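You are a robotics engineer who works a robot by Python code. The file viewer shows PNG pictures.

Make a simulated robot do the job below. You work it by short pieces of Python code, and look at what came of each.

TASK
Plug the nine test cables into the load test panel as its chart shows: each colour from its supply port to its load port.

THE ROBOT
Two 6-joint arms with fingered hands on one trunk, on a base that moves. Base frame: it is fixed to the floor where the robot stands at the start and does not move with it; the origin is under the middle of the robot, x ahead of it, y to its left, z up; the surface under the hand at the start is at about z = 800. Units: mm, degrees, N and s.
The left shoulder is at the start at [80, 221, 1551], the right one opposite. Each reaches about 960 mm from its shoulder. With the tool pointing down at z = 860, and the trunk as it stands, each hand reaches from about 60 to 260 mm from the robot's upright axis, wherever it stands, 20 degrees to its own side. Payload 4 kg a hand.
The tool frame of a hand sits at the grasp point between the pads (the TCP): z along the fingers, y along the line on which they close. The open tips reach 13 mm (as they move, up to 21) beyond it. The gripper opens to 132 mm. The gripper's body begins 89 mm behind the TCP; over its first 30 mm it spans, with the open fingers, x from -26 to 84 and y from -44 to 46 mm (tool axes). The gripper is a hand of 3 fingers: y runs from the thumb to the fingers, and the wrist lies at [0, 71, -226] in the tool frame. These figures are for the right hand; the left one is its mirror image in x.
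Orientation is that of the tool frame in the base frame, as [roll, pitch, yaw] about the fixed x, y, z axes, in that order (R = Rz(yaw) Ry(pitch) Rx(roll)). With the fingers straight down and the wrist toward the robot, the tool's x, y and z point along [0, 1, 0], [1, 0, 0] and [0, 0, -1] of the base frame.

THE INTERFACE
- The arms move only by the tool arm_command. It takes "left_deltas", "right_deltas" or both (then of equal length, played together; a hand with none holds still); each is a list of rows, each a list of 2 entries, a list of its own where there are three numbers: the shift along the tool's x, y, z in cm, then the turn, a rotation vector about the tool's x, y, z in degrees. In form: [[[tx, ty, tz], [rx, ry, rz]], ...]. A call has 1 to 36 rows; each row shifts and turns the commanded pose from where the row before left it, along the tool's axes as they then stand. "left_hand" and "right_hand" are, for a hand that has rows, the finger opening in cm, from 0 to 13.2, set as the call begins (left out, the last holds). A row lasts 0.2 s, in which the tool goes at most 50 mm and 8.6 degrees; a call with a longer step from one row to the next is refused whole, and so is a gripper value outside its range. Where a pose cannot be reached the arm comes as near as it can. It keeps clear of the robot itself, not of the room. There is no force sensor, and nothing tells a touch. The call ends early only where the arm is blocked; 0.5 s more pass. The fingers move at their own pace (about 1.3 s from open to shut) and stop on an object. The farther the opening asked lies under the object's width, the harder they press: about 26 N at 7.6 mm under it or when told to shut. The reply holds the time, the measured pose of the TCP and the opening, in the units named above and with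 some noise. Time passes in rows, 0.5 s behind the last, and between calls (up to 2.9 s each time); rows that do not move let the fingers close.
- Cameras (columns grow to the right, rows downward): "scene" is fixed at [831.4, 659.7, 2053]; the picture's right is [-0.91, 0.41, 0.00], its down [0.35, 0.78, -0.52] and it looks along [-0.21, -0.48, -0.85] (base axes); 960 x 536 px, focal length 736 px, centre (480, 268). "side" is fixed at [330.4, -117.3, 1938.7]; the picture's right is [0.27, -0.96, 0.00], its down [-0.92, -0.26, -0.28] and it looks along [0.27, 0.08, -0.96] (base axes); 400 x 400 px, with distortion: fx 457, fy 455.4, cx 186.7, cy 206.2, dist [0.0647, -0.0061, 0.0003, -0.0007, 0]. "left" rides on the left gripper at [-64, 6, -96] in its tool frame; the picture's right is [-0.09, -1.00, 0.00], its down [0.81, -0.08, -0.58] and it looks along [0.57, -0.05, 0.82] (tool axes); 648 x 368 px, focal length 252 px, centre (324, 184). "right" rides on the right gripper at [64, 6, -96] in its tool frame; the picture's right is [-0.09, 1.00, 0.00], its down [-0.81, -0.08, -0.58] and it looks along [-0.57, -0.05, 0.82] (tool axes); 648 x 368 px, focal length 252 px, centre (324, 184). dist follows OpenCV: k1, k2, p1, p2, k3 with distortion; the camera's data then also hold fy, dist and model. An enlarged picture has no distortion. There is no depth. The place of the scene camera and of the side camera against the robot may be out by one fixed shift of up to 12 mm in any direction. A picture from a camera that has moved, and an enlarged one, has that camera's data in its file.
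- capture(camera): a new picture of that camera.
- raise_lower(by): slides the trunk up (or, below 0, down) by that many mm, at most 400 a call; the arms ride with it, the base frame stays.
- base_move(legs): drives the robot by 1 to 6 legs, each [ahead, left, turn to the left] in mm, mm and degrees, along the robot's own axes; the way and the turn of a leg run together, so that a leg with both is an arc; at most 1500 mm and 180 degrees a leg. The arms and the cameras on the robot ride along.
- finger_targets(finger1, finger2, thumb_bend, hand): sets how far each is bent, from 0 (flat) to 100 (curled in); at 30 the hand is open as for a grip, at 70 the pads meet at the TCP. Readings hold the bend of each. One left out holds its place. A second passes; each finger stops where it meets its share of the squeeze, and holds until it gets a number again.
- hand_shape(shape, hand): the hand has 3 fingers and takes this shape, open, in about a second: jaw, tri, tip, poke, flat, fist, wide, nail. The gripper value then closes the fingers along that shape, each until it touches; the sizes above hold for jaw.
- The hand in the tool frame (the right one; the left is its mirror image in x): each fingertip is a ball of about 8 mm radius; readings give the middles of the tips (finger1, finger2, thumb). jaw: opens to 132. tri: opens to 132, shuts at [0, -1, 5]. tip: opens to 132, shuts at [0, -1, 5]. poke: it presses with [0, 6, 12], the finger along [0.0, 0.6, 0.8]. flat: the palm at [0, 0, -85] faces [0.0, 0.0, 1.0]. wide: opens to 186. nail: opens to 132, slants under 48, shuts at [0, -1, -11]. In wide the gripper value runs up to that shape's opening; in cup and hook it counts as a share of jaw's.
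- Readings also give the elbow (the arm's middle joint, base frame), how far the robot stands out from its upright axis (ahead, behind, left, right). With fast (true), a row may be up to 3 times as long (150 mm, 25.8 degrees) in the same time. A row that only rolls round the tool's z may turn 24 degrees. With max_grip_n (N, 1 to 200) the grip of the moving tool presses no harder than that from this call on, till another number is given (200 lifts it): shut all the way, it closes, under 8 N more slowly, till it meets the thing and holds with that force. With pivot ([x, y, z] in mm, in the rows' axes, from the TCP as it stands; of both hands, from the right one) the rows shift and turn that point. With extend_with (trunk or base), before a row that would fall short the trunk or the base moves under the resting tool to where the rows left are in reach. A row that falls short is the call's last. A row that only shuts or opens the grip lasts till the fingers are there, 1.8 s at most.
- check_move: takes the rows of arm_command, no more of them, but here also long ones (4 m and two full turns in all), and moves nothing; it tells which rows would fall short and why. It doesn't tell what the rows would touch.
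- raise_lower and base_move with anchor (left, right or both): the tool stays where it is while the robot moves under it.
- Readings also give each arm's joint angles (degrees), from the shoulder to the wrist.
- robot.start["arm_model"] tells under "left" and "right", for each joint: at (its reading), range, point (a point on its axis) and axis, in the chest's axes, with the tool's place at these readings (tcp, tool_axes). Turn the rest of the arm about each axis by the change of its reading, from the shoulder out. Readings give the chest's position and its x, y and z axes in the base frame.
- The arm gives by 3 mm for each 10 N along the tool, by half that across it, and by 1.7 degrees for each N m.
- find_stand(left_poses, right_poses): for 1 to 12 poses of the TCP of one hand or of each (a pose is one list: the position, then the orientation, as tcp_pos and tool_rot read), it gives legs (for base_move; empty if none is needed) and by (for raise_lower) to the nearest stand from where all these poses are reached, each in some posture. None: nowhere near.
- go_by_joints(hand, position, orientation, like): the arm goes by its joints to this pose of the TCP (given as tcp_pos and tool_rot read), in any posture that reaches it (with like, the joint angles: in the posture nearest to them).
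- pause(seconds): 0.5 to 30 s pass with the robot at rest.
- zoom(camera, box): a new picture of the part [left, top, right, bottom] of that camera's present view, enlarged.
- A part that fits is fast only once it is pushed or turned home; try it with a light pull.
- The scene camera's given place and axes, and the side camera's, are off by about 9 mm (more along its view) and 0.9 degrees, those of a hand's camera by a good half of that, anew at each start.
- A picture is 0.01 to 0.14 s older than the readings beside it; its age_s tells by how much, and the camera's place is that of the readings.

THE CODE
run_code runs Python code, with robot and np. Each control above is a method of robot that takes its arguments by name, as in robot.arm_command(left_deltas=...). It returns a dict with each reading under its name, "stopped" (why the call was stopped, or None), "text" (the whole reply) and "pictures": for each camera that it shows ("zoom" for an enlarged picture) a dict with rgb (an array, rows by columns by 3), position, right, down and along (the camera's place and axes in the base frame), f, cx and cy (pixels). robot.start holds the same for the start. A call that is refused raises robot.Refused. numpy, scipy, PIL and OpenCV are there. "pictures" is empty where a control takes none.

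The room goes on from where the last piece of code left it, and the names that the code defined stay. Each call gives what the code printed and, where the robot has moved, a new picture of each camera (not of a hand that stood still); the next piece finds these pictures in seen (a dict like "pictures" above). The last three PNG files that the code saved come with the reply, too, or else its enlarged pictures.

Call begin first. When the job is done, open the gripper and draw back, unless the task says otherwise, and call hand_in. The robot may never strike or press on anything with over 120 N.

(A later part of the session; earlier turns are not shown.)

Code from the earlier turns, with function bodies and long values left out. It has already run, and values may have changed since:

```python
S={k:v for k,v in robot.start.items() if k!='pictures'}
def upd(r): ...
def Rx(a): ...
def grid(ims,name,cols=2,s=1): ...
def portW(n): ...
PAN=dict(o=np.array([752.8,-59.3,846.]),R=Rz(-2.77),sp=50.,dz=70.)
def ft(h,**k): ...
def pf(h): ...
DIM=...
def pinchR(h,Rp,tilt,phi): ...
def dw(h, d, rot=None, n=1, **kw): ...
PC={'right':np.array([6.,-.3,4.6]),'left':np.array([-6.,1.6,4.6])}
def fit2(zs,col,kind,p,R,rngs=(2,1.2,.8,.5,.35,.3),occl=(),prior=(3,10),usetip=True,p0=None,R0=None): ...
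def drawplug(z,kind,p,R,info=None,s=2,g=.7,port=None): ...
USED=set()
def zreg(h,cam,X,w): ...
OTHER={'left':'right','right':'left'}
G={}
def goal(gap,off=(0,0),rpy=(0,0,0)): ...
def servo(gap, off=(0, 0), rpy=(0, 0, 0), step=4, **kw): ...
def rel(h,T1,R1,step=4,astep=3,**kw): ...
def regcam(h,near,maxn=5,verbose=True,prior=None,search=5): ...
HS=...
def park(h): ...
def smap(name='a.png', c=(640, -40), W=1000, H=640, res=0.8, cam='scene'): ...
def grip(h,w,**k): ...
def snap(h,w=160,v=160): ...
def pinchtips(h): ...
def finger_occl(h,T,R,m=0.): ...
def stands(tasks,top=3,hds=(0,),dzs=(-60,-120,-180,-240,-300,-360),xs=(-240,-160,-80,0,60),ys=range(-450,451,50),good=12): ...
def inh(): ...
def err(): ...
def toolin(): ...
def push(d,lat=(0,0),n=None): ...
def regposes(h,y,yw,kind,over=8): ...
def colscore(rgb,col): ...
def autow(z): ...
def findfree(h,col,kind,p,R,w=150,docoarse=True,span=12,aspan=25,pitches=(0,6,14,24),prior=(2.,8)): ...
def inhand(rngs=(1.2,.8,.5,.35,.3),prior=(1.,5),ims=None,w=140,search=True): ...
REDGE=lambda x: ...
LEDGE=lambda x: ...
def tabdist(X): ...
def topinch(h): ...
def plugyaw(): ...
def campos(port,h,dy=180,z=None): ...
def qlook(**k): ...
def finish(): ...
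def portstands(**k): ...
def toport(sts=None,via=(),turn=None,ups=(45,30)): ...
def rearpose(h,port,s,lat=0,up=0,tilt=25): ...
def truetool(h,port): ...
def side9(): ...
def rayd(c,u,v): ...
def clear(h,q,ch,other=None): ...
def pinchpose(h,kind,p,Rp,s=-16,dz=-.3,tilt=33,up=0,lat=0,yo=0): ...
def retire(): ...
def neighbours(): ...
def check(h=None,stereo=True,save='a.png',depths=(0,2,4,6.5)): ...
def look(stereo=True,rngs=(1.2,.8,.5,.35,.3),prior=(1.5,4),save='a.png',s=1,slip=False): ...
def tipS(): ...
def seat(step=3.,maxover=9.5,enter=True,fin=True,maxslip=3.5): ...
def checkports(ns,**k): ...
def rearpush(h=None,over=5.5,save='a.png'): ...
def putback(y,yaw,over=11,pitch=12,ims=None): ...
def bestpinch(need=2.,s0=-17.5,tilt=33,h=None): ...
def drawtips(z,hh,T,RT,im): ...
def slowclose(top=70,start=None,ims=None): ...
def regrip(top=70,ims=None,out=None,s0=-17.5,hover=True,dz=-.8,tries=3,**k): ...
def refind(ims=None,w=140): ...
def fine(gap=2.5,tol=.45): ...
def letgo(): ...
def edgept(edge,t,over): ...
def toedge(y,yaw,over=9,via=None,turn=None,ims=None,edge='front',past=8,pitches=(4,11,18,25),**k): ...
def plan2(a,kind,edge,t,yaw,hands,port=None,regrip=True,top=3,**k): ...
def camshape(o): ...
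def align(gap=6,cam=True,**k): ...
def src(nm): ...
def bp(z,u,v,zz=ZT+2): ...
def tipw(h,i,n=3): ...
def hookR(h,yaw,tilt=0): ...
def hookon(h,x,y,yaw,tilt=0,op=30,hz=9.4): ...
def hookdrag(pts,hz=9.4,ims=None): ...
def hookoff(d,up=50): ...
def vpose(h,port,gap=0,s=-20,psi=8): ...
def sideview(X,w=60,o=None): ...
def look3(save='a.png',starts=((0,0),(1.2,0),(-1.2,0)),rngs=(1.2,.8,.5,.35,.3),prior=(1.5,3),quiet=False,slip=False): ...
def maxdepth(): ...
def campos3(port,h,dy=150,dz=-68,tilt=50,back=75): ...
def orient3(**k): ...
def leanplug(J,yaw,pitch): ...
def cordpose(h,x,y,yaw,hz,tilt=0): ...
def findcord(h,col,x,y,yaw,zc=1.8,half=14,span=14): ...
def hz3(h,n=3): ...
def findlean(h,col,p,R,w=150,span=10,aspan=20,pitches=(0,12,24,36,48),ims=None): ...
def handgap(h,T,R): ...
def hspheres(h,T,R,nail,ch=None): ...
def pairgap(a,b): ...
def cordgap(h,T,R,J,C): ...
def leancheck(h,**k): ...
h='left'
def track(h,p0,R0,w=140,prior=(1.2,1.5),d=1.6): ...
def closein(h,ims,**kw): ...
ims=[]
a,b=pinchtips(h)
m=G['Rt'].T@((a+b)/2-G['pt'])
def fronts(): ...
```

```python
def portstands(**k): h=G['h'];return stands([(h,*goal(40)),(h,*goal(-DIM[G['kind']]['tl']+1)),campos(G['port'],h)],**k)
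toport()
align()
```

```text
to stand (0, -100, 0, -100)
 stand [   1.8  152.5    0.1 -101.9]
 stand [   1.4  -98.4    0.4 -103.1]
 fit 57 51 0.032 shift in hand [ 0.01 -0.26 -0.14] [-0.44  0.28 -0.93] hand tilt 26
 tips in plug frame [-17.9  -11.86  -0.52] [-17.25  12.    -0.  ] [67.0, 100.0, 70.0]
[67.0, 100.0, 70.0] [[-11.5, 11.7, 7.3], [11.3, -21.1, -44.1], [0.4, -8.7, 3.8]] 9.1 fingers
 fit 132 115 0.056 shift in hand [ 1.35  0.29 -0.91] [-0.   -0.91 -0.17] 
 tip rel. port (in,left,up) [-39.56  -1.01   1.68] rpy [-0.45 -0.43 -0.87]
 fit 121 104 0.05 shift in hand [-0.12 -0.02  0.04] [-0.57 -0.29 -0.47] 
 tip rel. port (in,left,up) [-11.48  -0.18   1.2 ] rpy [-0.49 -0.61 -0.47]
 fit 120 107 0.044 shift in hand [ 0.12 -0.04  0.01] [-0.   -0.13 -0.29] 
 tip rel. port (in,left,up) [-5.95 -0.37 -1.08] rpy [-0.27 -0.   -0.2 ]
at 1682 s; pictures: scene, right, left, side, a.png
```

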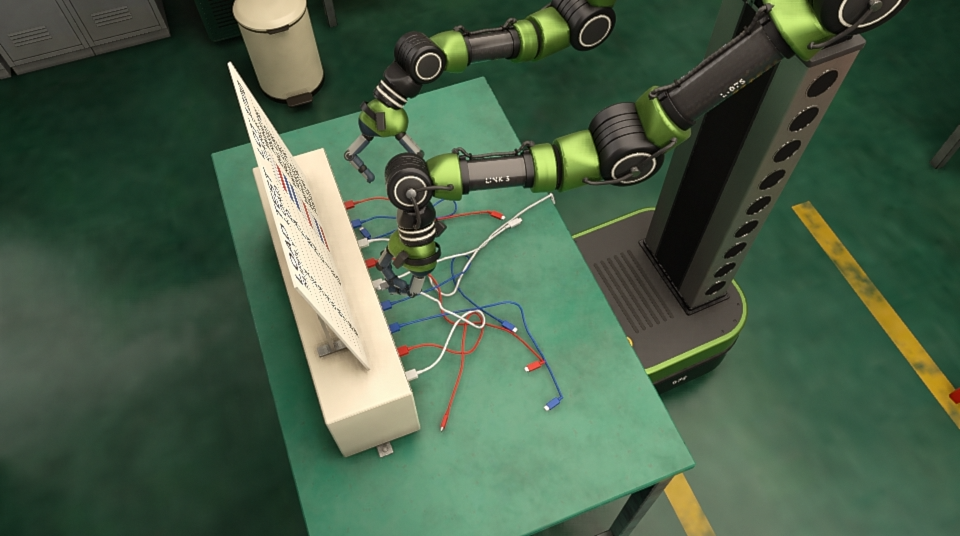

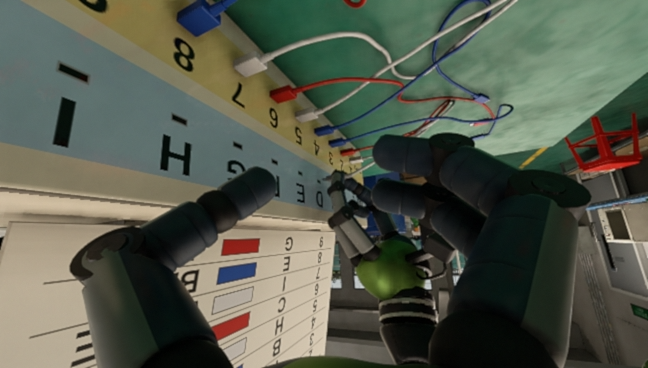

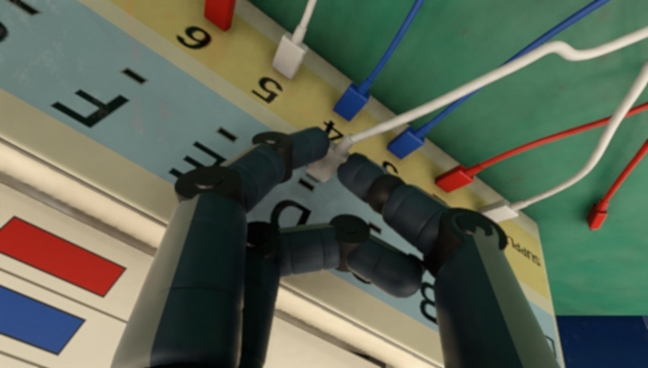

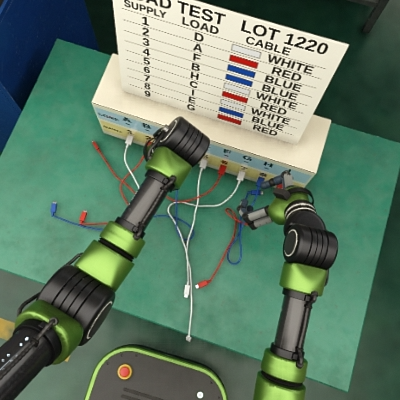

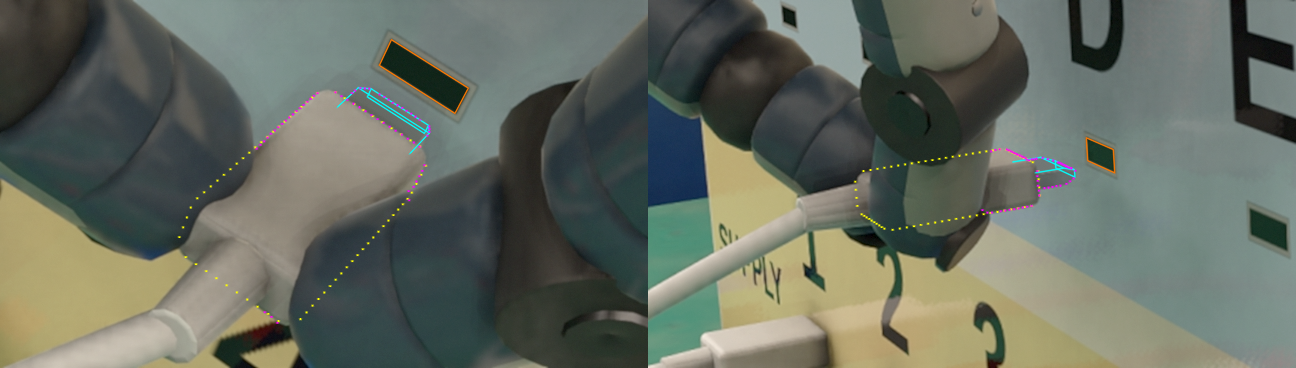

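```python
open('ins16.py','w').write('''
def seat(step=2.2,maxover=8.5,enter=True,fin=True,maxslip=4.,nmax=9):
    h,kind=G['h'],G['kind'];home=DIM[kind]['tl']+.2
    if enter:
        servo(-1.1,step=3);qlook(slip=True);e,a=err();print(' mouth',e,a)
        if e[0]<-.5 or np.abs(e[1:]).max()>.9 or np.abs(a).max()>4: print('check the mouth');return False
        G['t0']=toolin();G['cum']=0;G['lat']=np.zeros(2)
    e0,m0=err()[0],toolin();ok=False;n=99
    for k in range(nmax):
        e,a=err();last=e[0]>home-.6;lat=np.array([np.clip(a[2]*.33,-2,2),np.clip(-a[1]*.3,-1.5,1.5)])*(n>30)*(e[0]>1.5)*(np.abs(a[[2,1]])>1.2)
        d=1.5 if last else (step if np.abs(lat).max()<1 else 1.2)
        push(d,lat);G['cum']+=d;G['lat']=G['lat']+lat;n=qlook(rngs=(2,1.2,.8,.5,.35,.3),slip=True);e,a=err();mvd=toolin()-G['t0'];G['over']=G['cum']-mvd[0]
        print(' cum %.1f over %.1f'%(G['cum'],G['over']),'lat',np.round(lat,1),'tip',e,'rpy',np.round(a,1),'inl',n,'pinch s %.1f'%tipS()[:,0].mean())
        slip=(toolin()-m0)[0]-(e[0]-e0[0])
        if last and e[0]>home-.6 and G['over']>2.8: ok=True;break
        if G['over']>maxover or (n>25 and np.abs(a).max()>9) or slip>maxslip or n<10: print('stop: look at it; slip %.1f'%slip);return False
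    if fin and ok: finish()
    return ok
def finish():
    push(-(G['over']-.7),-G['lat']*.7,n=3);USED.add(G['port']);letgo();G['p'],G['R']=portW(G['port'])+PAN['R'][:,0]*.2,PAN['R'].copy();check(depths=(0,1.5,3))
''');exec(open('ins16.py').read())
ok=fine(tol=.4);print(ok)
if ok: print(seat())
```

```text
fine [-2.58 -0.64  1.21] [ 0.26 -0.04 -0.47]
 fine [-3.91 -0.07 -0.76] [-0.16  0.55 -0.1 ]
 fine [-1.89 -0.02 -0.57] [ 0.3  -0.19 -0.22]
 fine [-3.11  0.46 -0.06] [-0.12 -0.37 -0.13]
True
 mouth [0.45 0.37 0.02] [-0.06  0.25  0.05]
 cum 2.2 over 0.9 lat [ 0. -0.] tip [1.03 0.11 0.07] rpy [-0.3  1.2 -0.5] inl 65 pinch s -18.3
 cum 4.4 over 2.2 lat [-0. -0.] tip [1.72 0.19 0.07] rpy [-0.7  0.3 -0.7] inl 67 pinch s -18.4
 cum 6.6 over 1.7 lat [-0. -0.] tip [2.62 0.03 0.35] rpy [-4.2 -3.9 -2.9] inl 57 pinch s -16.9
 cum 7.8 over 2.2 lat [-1.   1.2] tip [2.72 0.04 0.36] rpy [-4.9 -0.7 -3.4] inl 55 pinch s -17.0
 cum 9.0 over -0.2 lat [-1.1  0. ] tip [ 2.71 -0.61  0.06] rpy [ 1.8 -0.7  0.3] inl 40 pinch s -12.3
stop: look at it; slip 7.0
False
at 1694 s; pictures: scene, left, side, a.png
```

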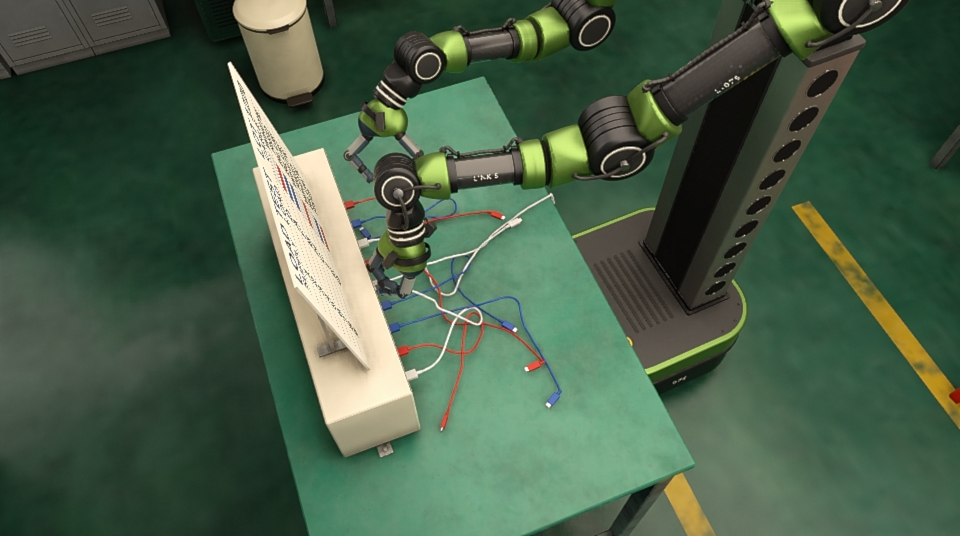

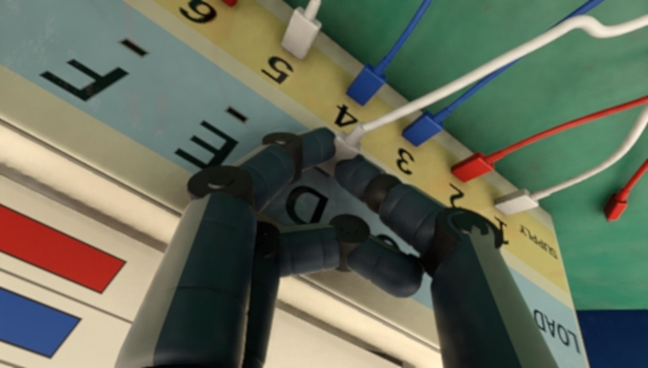

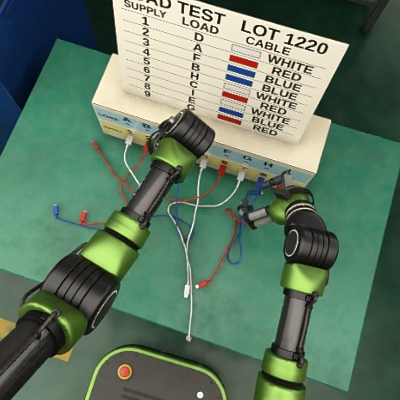

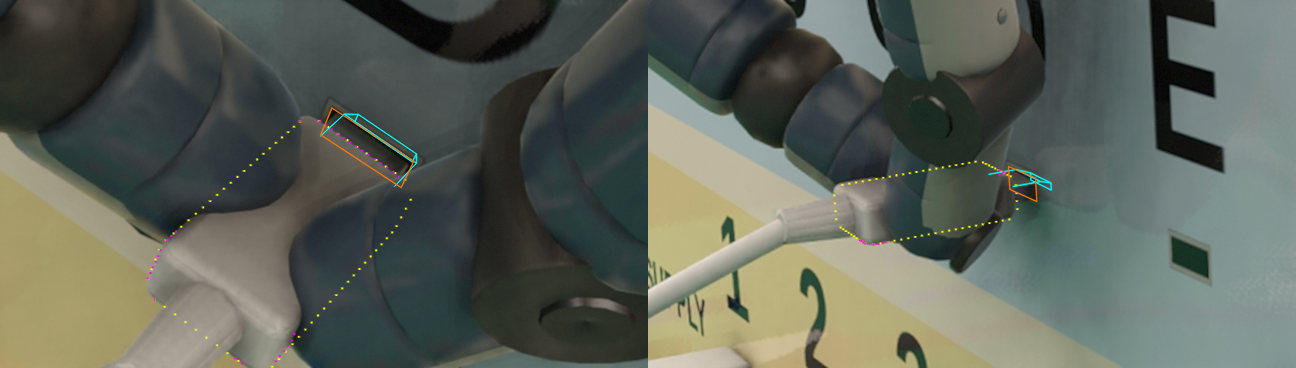

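```python
pf(h)
ft(h,finger1=65,thumb_bend=66);pf(h)
ims=check(save=None,depths=(2.5,3.8,5));inh();print(np.round(tipS(),1));grid(ims,'a.png',2)
```

```text
[69.0, 100.0, 70.0] [[-11.8, 7.7, 7.8], [11.3, -21.1, -44.1], [0.3, -8.3, 4.0]] 5.2 fingers
[65.0, 100.0, 65.0] [[-12.2, 16.2, 6.3], [11.3, -21.1, -44.1], [0.2, -17.0, 3.9]] 19.6 fingers
 port D free fit 90 85 0.028 tip rel. port (in,left,up) [2.49 0.08 0.06] rpy [ 4.68  1.05 -4.04]
[[ -9.2 -19.2   5.4]
 [-15.6  15.1  -1.3]]
at 1695 s; pictures: scene, left, side, a.png
```

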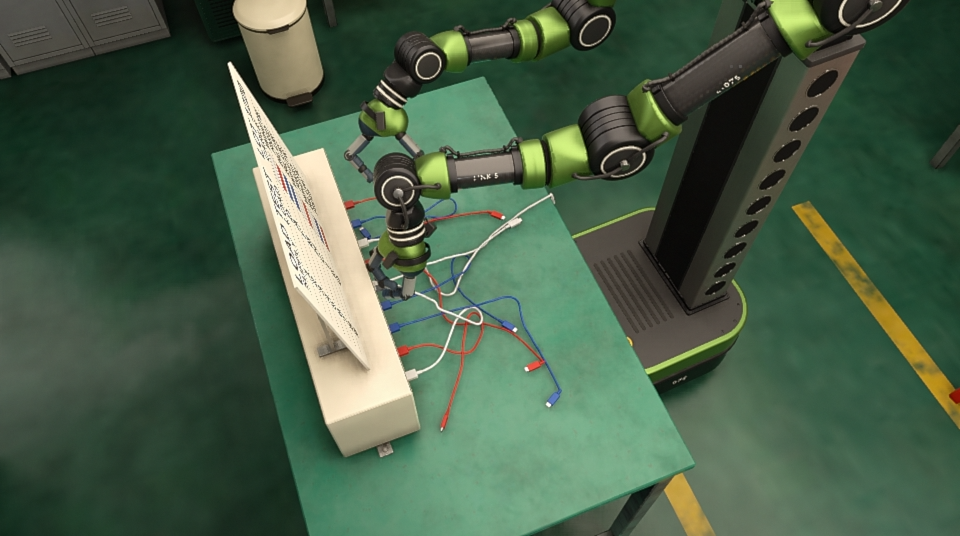

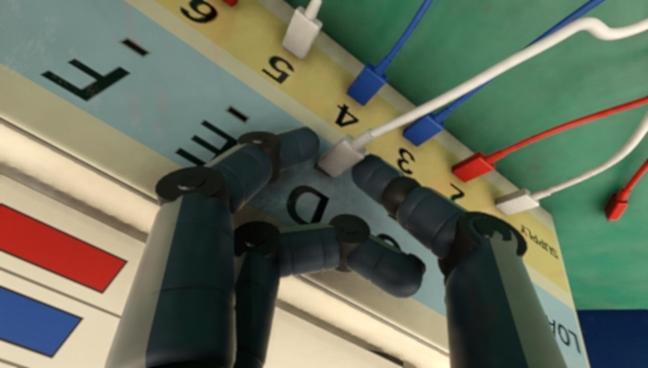

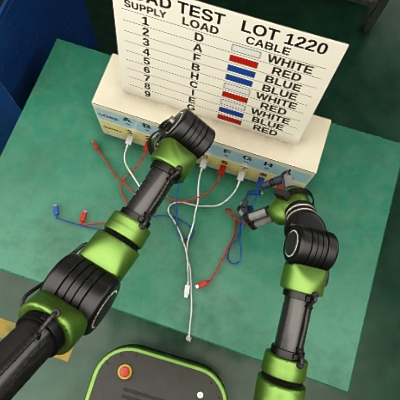

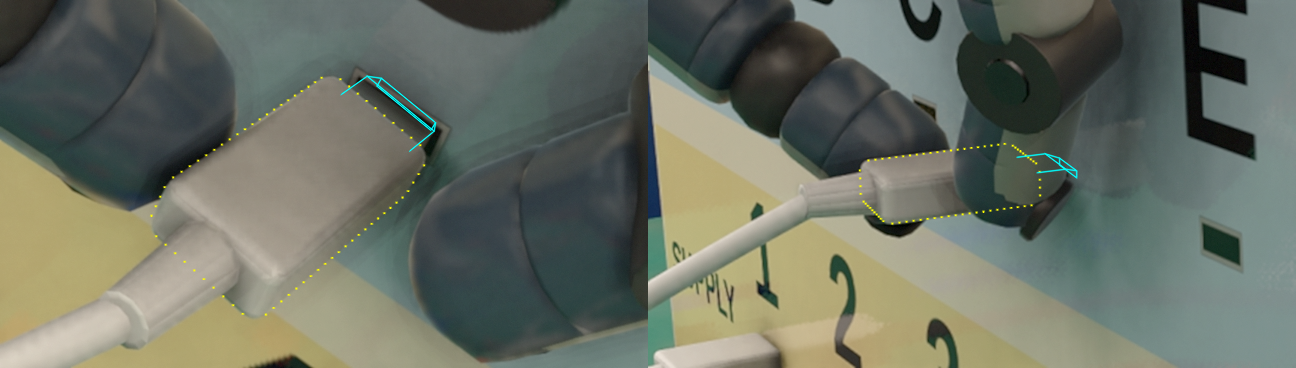

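```python
open('ins17.py','w').write('''
def portfit(adv=(0,1.5,3.5),ims=None,quiet=False):
    h=G['h'];n=G['port'];near=portW(n);kind=G['kind'];tl=DIM[kind]['tl'];zs=[];best=None
    for k in(h,OTHER[h]):
        cam=regcam(k,near,verbose=False);zs.append(zreg(k,cam,near-PAN['R'][:,0]*17,116 if k==h else 72))
    T,RT=zs[0]['T'];oc=finger_occl(h,T,RT,m=-1);d0=err()[0][0];C=[]
    for d in sorted(set(round(min(d0+a,tl+.3),1) for a in adv)):
        for R in(G['R'],PAN['R']): C.append((near+R[:,0]*(d-tl),R))
    for p,R in C:
        r=fit2(zs,G['col'],kind,p,R,rngs=(1.8,1.2,.8,.5,.35,.3),occl=oc,prior=(1.2,4),usetip=False)
        m=PAN['R'].T@(r[0]-near);sc=r[2]['inl']-15*max(0,np.abs(m[1:]).max()-.8)
        if best is None or sc>best[0]: best=(sc,r)
    p,R,inf=best[1];G.update(p=p,R=R,T=T,RT=RT,inf=inf,zs=zs);inh();e,a=err()
    if not quiet: print(' inl',inf['inl'],'tip',np.round(e,2),'rpy',np.round(a,1),'tips',np.round(tipS(),1).tolist())
    if ims is not None: ims+=[drawplug(z,kind,p,R,inf,s=1) for z in zs]
    return e,a
def rearset(b=70,s=-32.,ims=None,ro=0):
    h=G['h'];ft(h,finger1=65,thumb_bend=65) if S[h+'_bend'][0]>66 else None
    R=pinchR(h,PAN['R']@Rx(ro*(1 if h=='left' else -1)),25,34);c=G['p']+G['R']@[s,0,0]
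    rel(h,c-R@PC[h],R,step=3,astep=2.5);ft(h,finger1=68,thumb_bend=68);portfit(adv=(0,))
    for k in range(2):
        t=tipS().mean(0)
        if abs(t[1])<.7 and abs(t[2])<.6 and abs(t[0]-s)<1.3: break
        push(s-t[0],(-t[1],-t[2]),n=2);portfit(adv=(0,))
    for bb in range(69,b+1): ft(h,finger1=bb,thumb_bend=bb)
    portfit(adv=(0,),ims=ims);pf(h);G['t0']=toolin();G['cum']=0;G['lat']=np.zeros(2)
''');exec(open('ins17.py').read())
ims=[];push(-4,(0,-1),n=2);portfit(adv=(0,));rearset(ims=ims);grid(ims,'a.png',2)
```

```text
inl 98 tip [2.44 0.06 0.04] rpy [ 5.3  1.1 -3.8] tips [[-13.8, -19.4, 4.2], [-20.2, 14.8, -2.9]]
 inl 93 tip [2.58 0.02 0.01] rpy [ 5.   1.1 -5.1] tips [[-27.0, -13.6, 1.8], [-34.7, 12.6, -0.2]]
 inl 104 tip [ 2.46 -0.03  0.08] rpy [ 4.9  0.8 -5.4] tips [[-28.1, -13.3, 0.7], [-36.1, 12.9, -1.2]]
 inl 106 tip [ 2.36 -0.11  0.15] rpy [ 4.8  0.3 -6.1] tips [[-31.9, -11.3, -0.2], [-34.2, 10.6, -0.4]]
[70.0, 100.0, 70.0] [[-12.6, 7.8, 5.0], [11.3, -21.1, -44.1], [0.2, -10.1, 3.5]] 6.0 fingers
at 1701 s; pictures: scene, left, side, a.png
```

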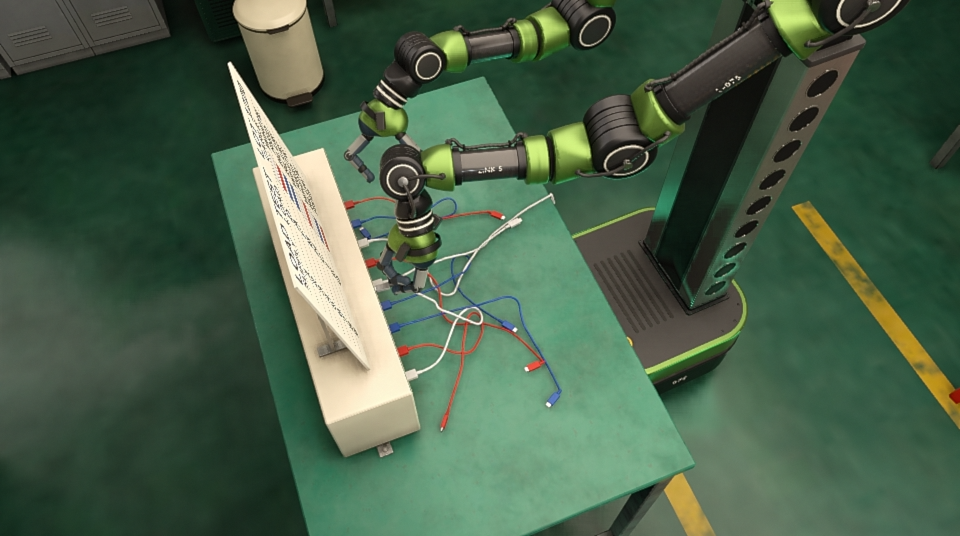

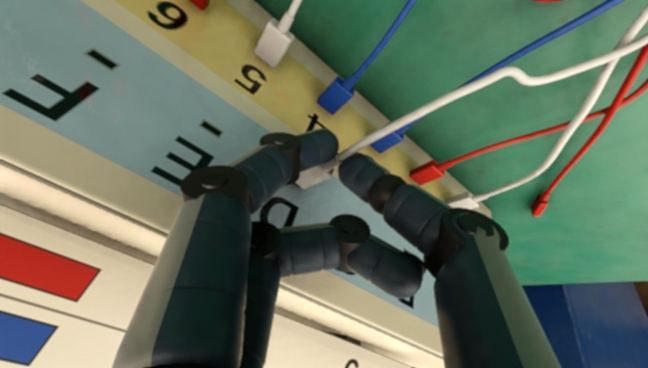

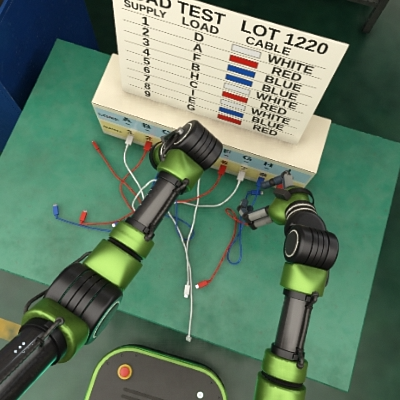

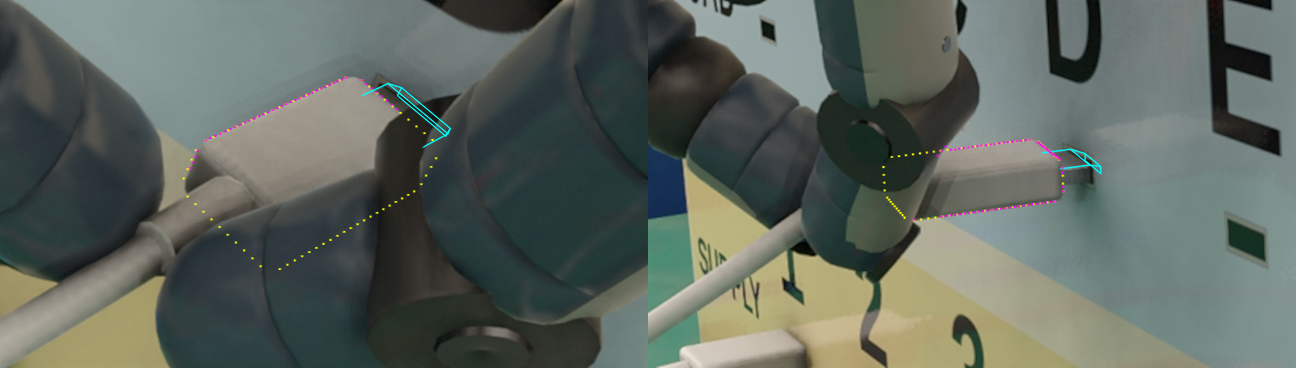

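```python
def rstep(d,g=.5,ims=None,ff=(0,0)):
    e,a=err();lat=np.array([np.clip(a[2]*g,-3,3),np.clip(-a[1]*g,-2,2)])*(np.abs(a[[2,1]])>.7)+ff
    push(d,lat,n=3);G['cum']+=d;G['lat']=G['lat']+lat;print('d %.1f lat'%d,np.round(lat,1),end='');e,a=portfit(ims=ims);G['over']=G['cum']-(toolin()-G['t0'])[0];print('     over %.1f gap %.1f'%(G['over'],S[G['h']+'_grip_width']));return e,a
ims=[]
rstep(.5,g=.6);G['lat']*=0
rstep(2.);rstep(1.5);rstep(1.5,ims=ims);grid(ims,'a.png',2)
```

```text
d 0.5 lat [-3.  0.] inl 109 tip [ 2.39 -0.11  0.17] rpy [ 5.   1.  -0.7] tips [[-32.7, -10.8, -0.6], [-31.6, 9.4, -0.7]]
     over 0.4 gap 5.3
d 2.0 lat [-0.4 -0.5] inl 103 tip [ 2.47 -0.09  0.13] rpy [ 4.9  1.3 -0.6] tips [[-31.4, -11.3, -0.8], [-31.5, 9.5, -0.9]]
     over 1.0 gap 5.3
d 1.5 lat [ 0.  -0.7] inl 103 tip [ 2.43 -0.11  0.12] rpy [ 5.   0.3 -1.3] tips [[-29.5, -10.0, 0.6], [-30.5, 9.3, -0.9]]
     over 1.5 gap 5.2
d 1.5 lat [-0.7  0. ] inl 94 tip [ 2.56 -0.01  0.1 ] rpy [ 4.3 -4.   0.2] tips [[-29.2, -10.7, 0.2], [-28.9, 10.6, -0.5]]
     over 2.5 gap 5.6
at 1705 s; pictures: scene, left, side, a.png
```

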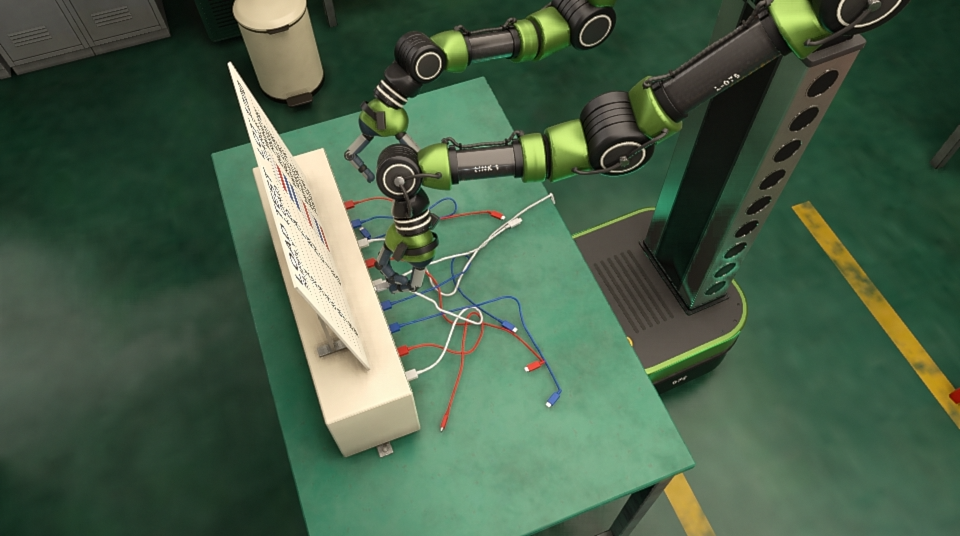

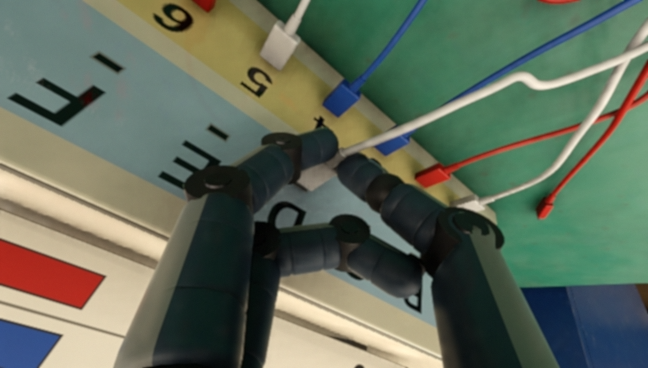

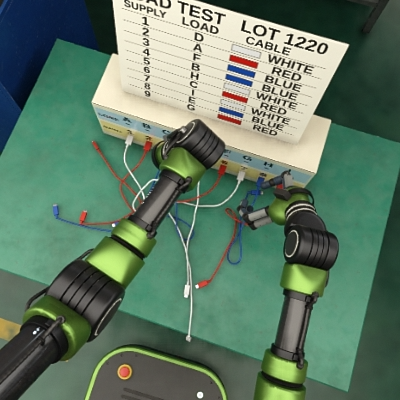

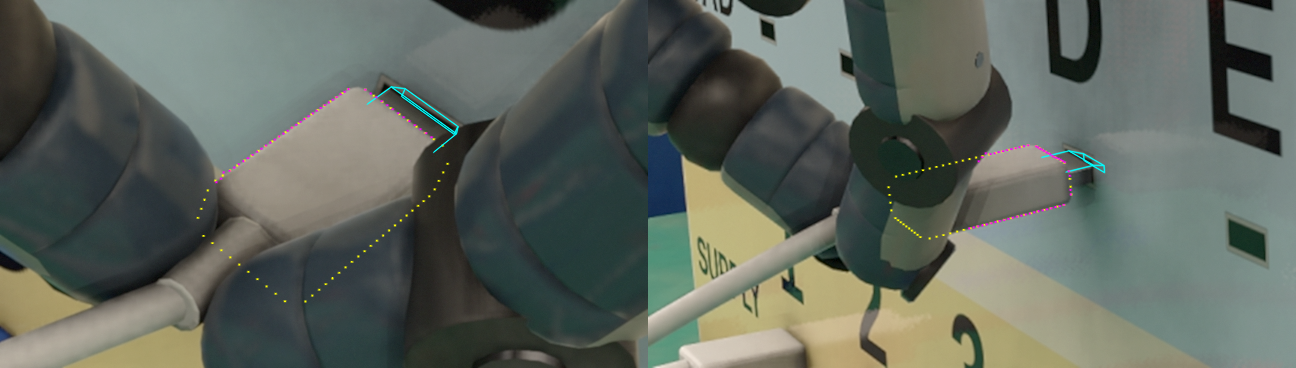

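```python
ims=[]
for k in range(4):
    e,a=rstep(1.,ff=np.array([-.2,.4]),ims=ims)
    if e[0]>6.2 or np.abs(a[1:]).max()>7 or G['over']>7 or abs(tipS()[:,2].mean())>2: break
grid(ims[-4:],'a.png',2)
```

```text
d 1.0 lat [-0.2  2.4] inl 96 tip [ 2.75 -0.06  0.1 ] rpy [5.4 3.  3.4] tips [[-29.1, -10.3, -1.1], [-28.5, 10.8, 0.2]]
     over 3.0 gap 5.9
d 1.0 lat [ 1.5 -1.1] inl 92 tip [2.94 0.07 0.07] rpy [4.4 1.6 0.7] tips [[-28.7, -8.7, -1.0], [-28.2, 11.7, -1.4]]
     over 2.4 gap 5.0
d 1.0 lat [-0.2 -0.4] inl 90 tip [3.02 0.08 0.1 ] rpy [4.3 2.  4.5] tips [[-27.7, -8.8, -1.1], [-27.0, 12.6, -1.6]]
     over 3.9 gap 5.3
d 1.0 lat [ 2.1 -0.6] inl 93 tip [ 3.31 -0.04  0.08] rpy [ 0.4 -3.4 -7.9] tips [[-28.5, -9.4, -0.6], [-30.4, 10.5, -1.2]]
     over 2.5 gap 4.7
at 1709 s; pictures: scene, left, side, a.png
```

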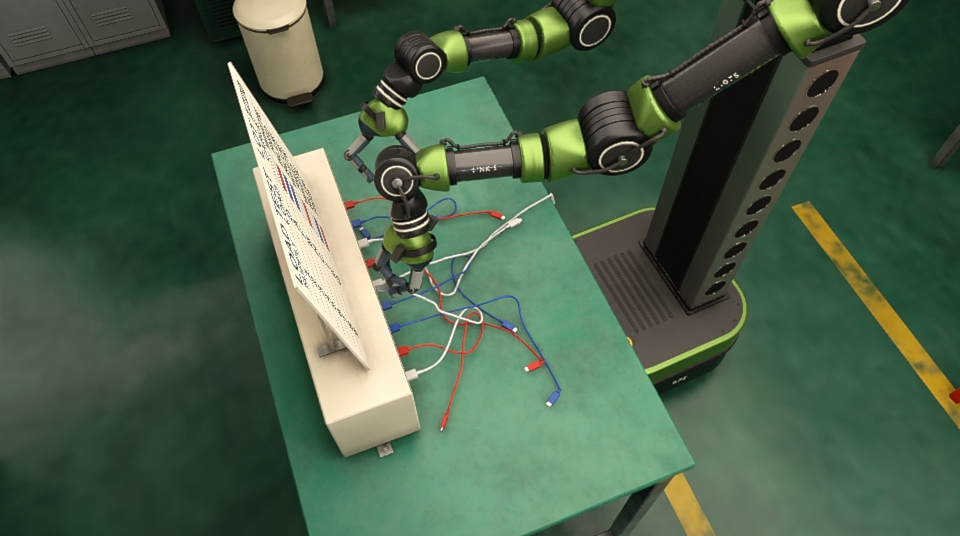

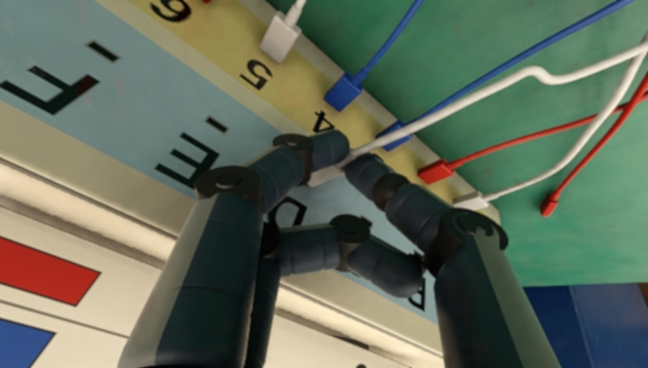

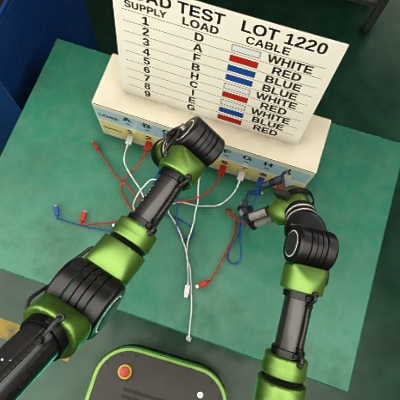

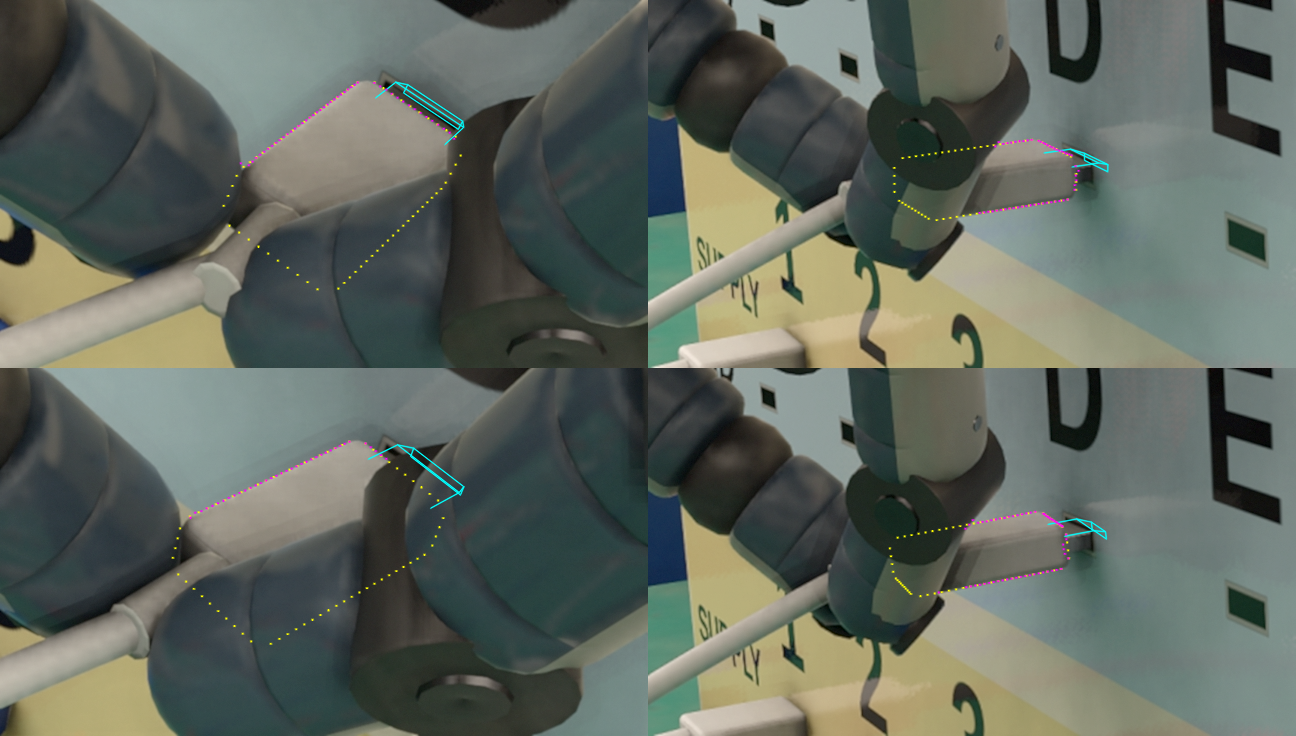

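```python
ims=[]
for k in range(5):
    e,a=rstep(.7,g=.17,ff=np.array([0,.15]),ims=ims)
    if e[0]>6.2 or np.abs(a[1:]).max()>10 or G['over']>7 or abs(tipS()[:,2].mean())>2.2: break
grid(ims[-4:],'a.png',2);pf(h)
```

```text
d 0.7 lat [-1.3  0.7] inl 87 tip [ 3.53 -0.03  0.12] rpy [ 3.  -0.9 -1.4] tips [[-28.0, -8.7, -0.1], [-28.0, 10.1, 0.7]]
     over 4.5 gap 4.7
d 0.7 lat [-0.2  0.3] inl 88 tip [3.67 0.02 0.08] rpy [ 3.  -0.4 -0.4] tips [[-28.1, -8.5, -0.2], [-27.8, 10.3, 0.6]]
     over 5.1 gap 4.7
d 0.7 lat [0.  0.2] inl 87 tip [ 3.67 -0.05  0.12] rpy [ 2.8 -0.7 -0.6] tips [[-28.0, -8.6, -0.1], [-27.8, 10.2, 0.7]]
     over 5.7 gap 4.7
d 0.7 lat [0.  0.3] inl 80 tip [6.37 0.29 0.19] rpy [ 2.4 -0.9  2.1] tips [[-28.5, -9.4, -0.4], [-27.4, 11.0, 0.7]]
     over 3.8 gap 5.4
[70.0, 100.0, 70.0] [[-12.3, 8.1, 5.1], [11.3, -21.1, -44.1], [-0.1, -8.2, 3.3]] 5.4 fingers
at 1712 s; pictures: scene, side, a.png
```

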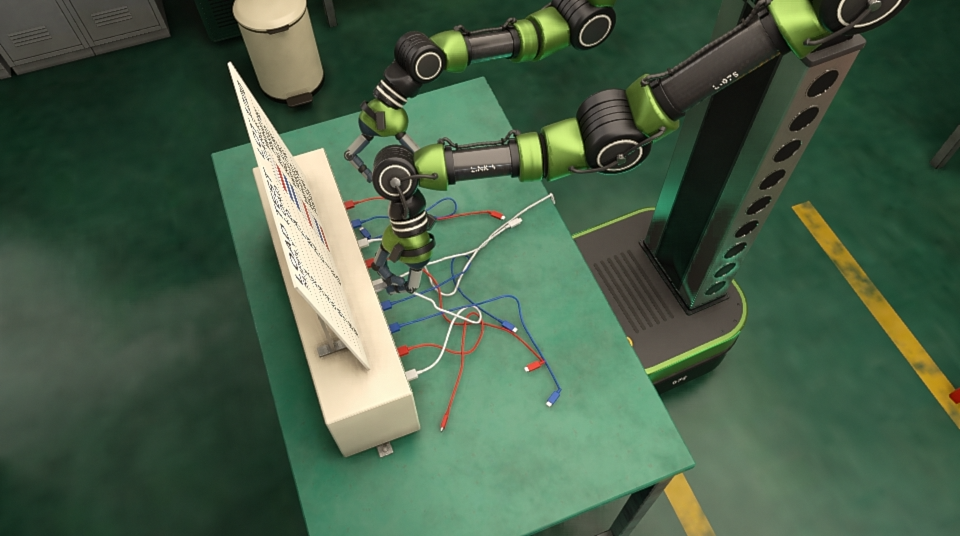

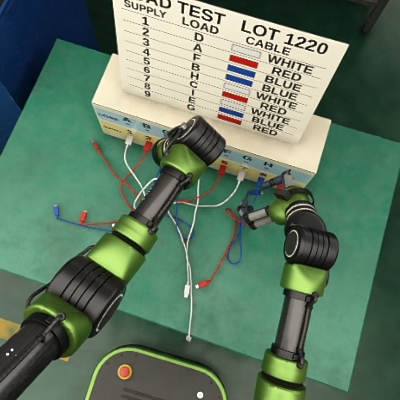

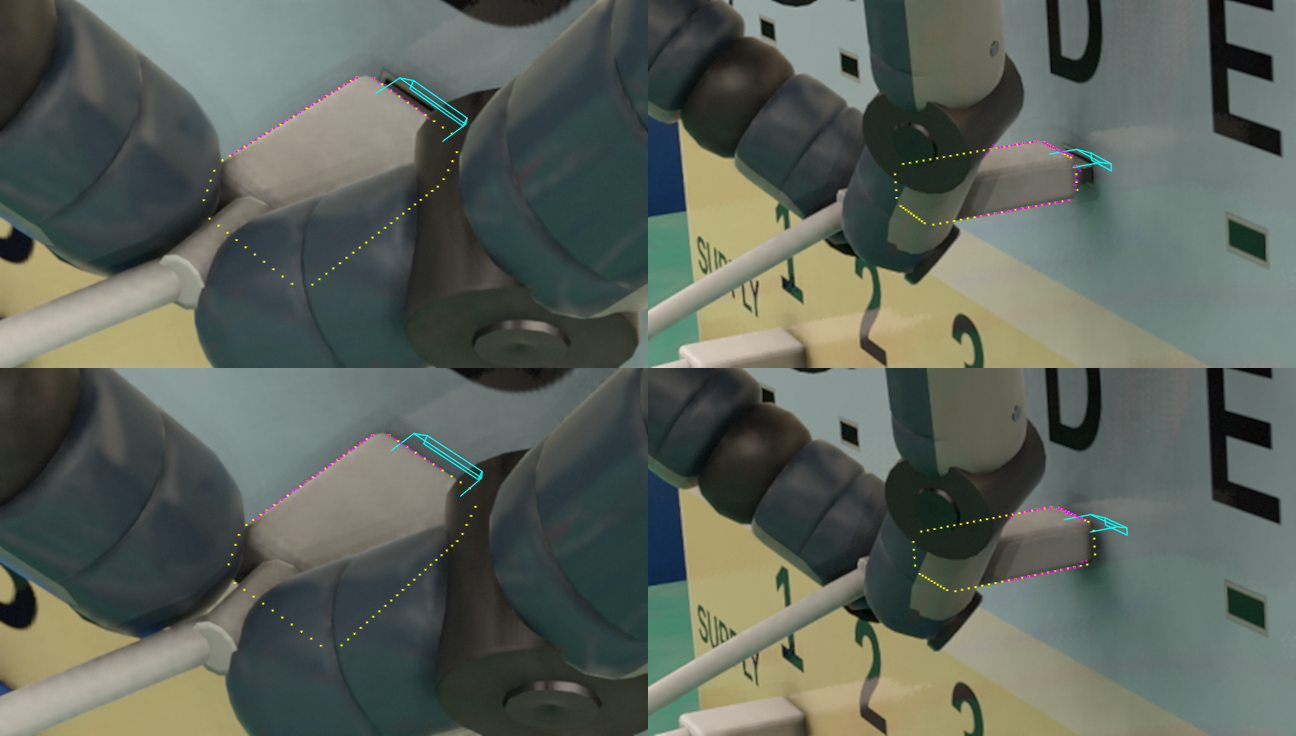

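```python
for k in range(2): rstep(1.2,g=.17,ff=np.array([0,.15]))
print(G['lat'])
def rearoff():
    h=G['h'];push(-G['over']-.5,-G['lat']*.7,n=3);ft(h,finger1=65,thumb_bend=66);push(-3,(0,16),n=3);push(-2,(0,12),n=2);USED.add(G['port']);return check(depths=(0,1.5,3))
r=rearoff()
```

```text
d 1.2 lat [0.4 0.3] inl 69 tip [6.81 0.25 0.12] rpy [ 2.4 -0.1  0.5] tips [[-28.5, -8.7, -1.4], [-27.8, 10.9, 0.7]]
     over 4.7 gap 4.6
d 1.2 lat [0.  0.2] inl 58 tip [ 6.8   0.08 -0.01] rpy [ 1.8  1.4 -0.9] tips [[-28.8, -8.9, -1.0], [-28.0, 11.2, -1.1]]
     over 4.6 gap 4.9
[0.92 1.  ]
 port D free fit 126 125 0.028 tip rel. port (in,left,up) [7.05 0.11 0.11] rpy [ 1.31  0.24 -0.34]
at 1718 s; pictures: scene, left, side, a.png
```

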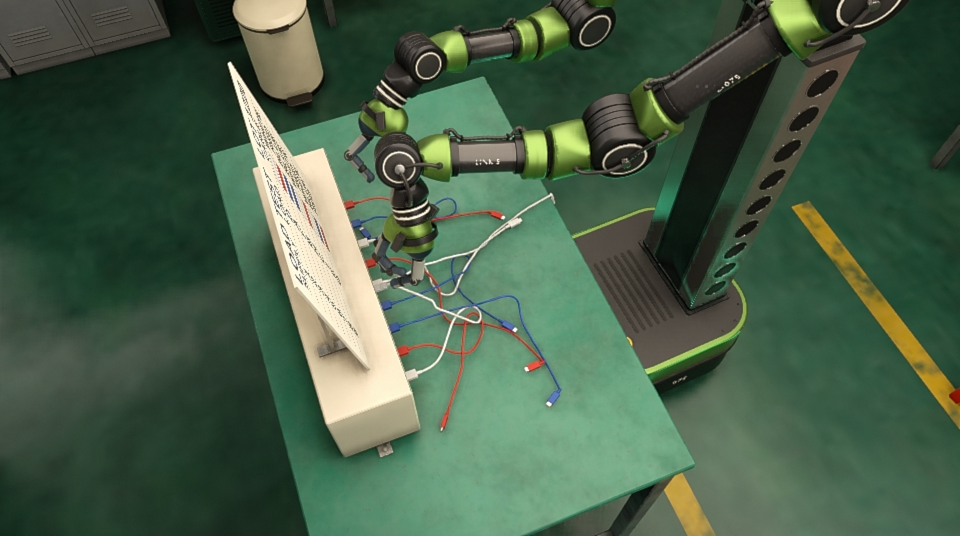

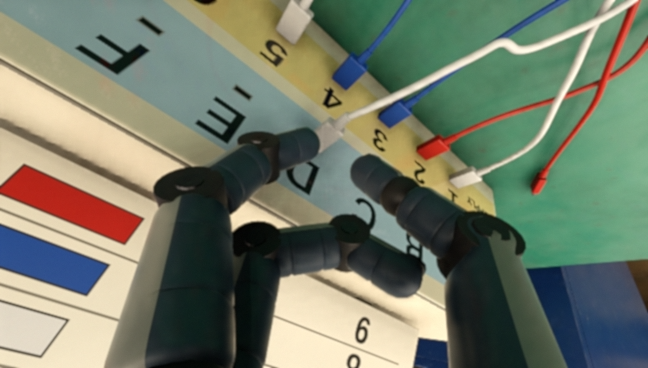

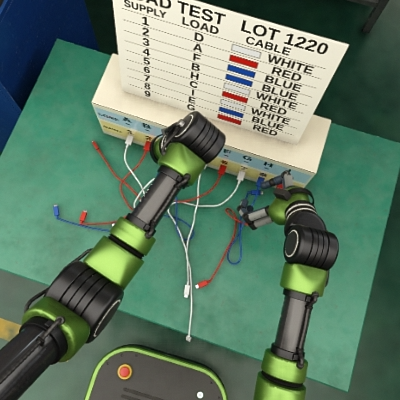

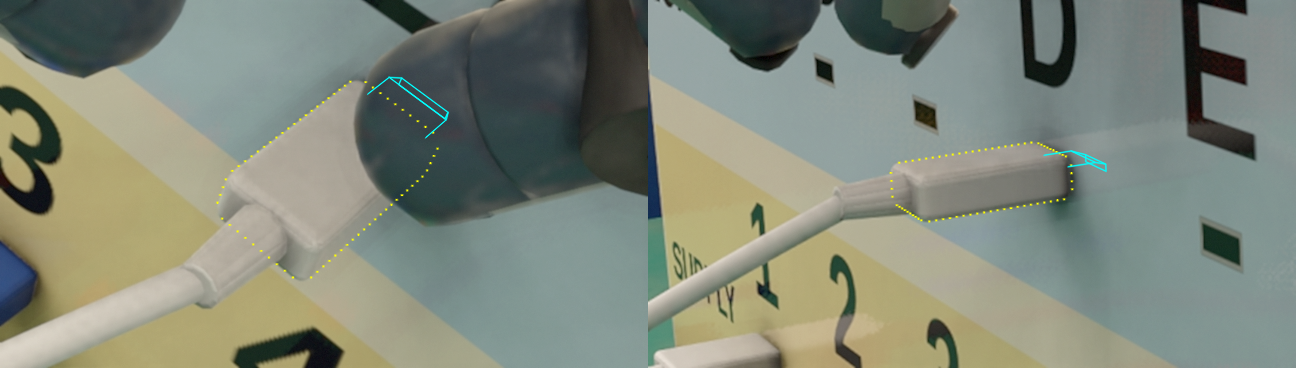

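```python
dw(h,[-40,0,30],n=3);retire()
r=smap(c=(580,0),W=720,H=480,res=.55)
```

```text
at 1728 s; pictures: scene, right, left, side, a.png
```

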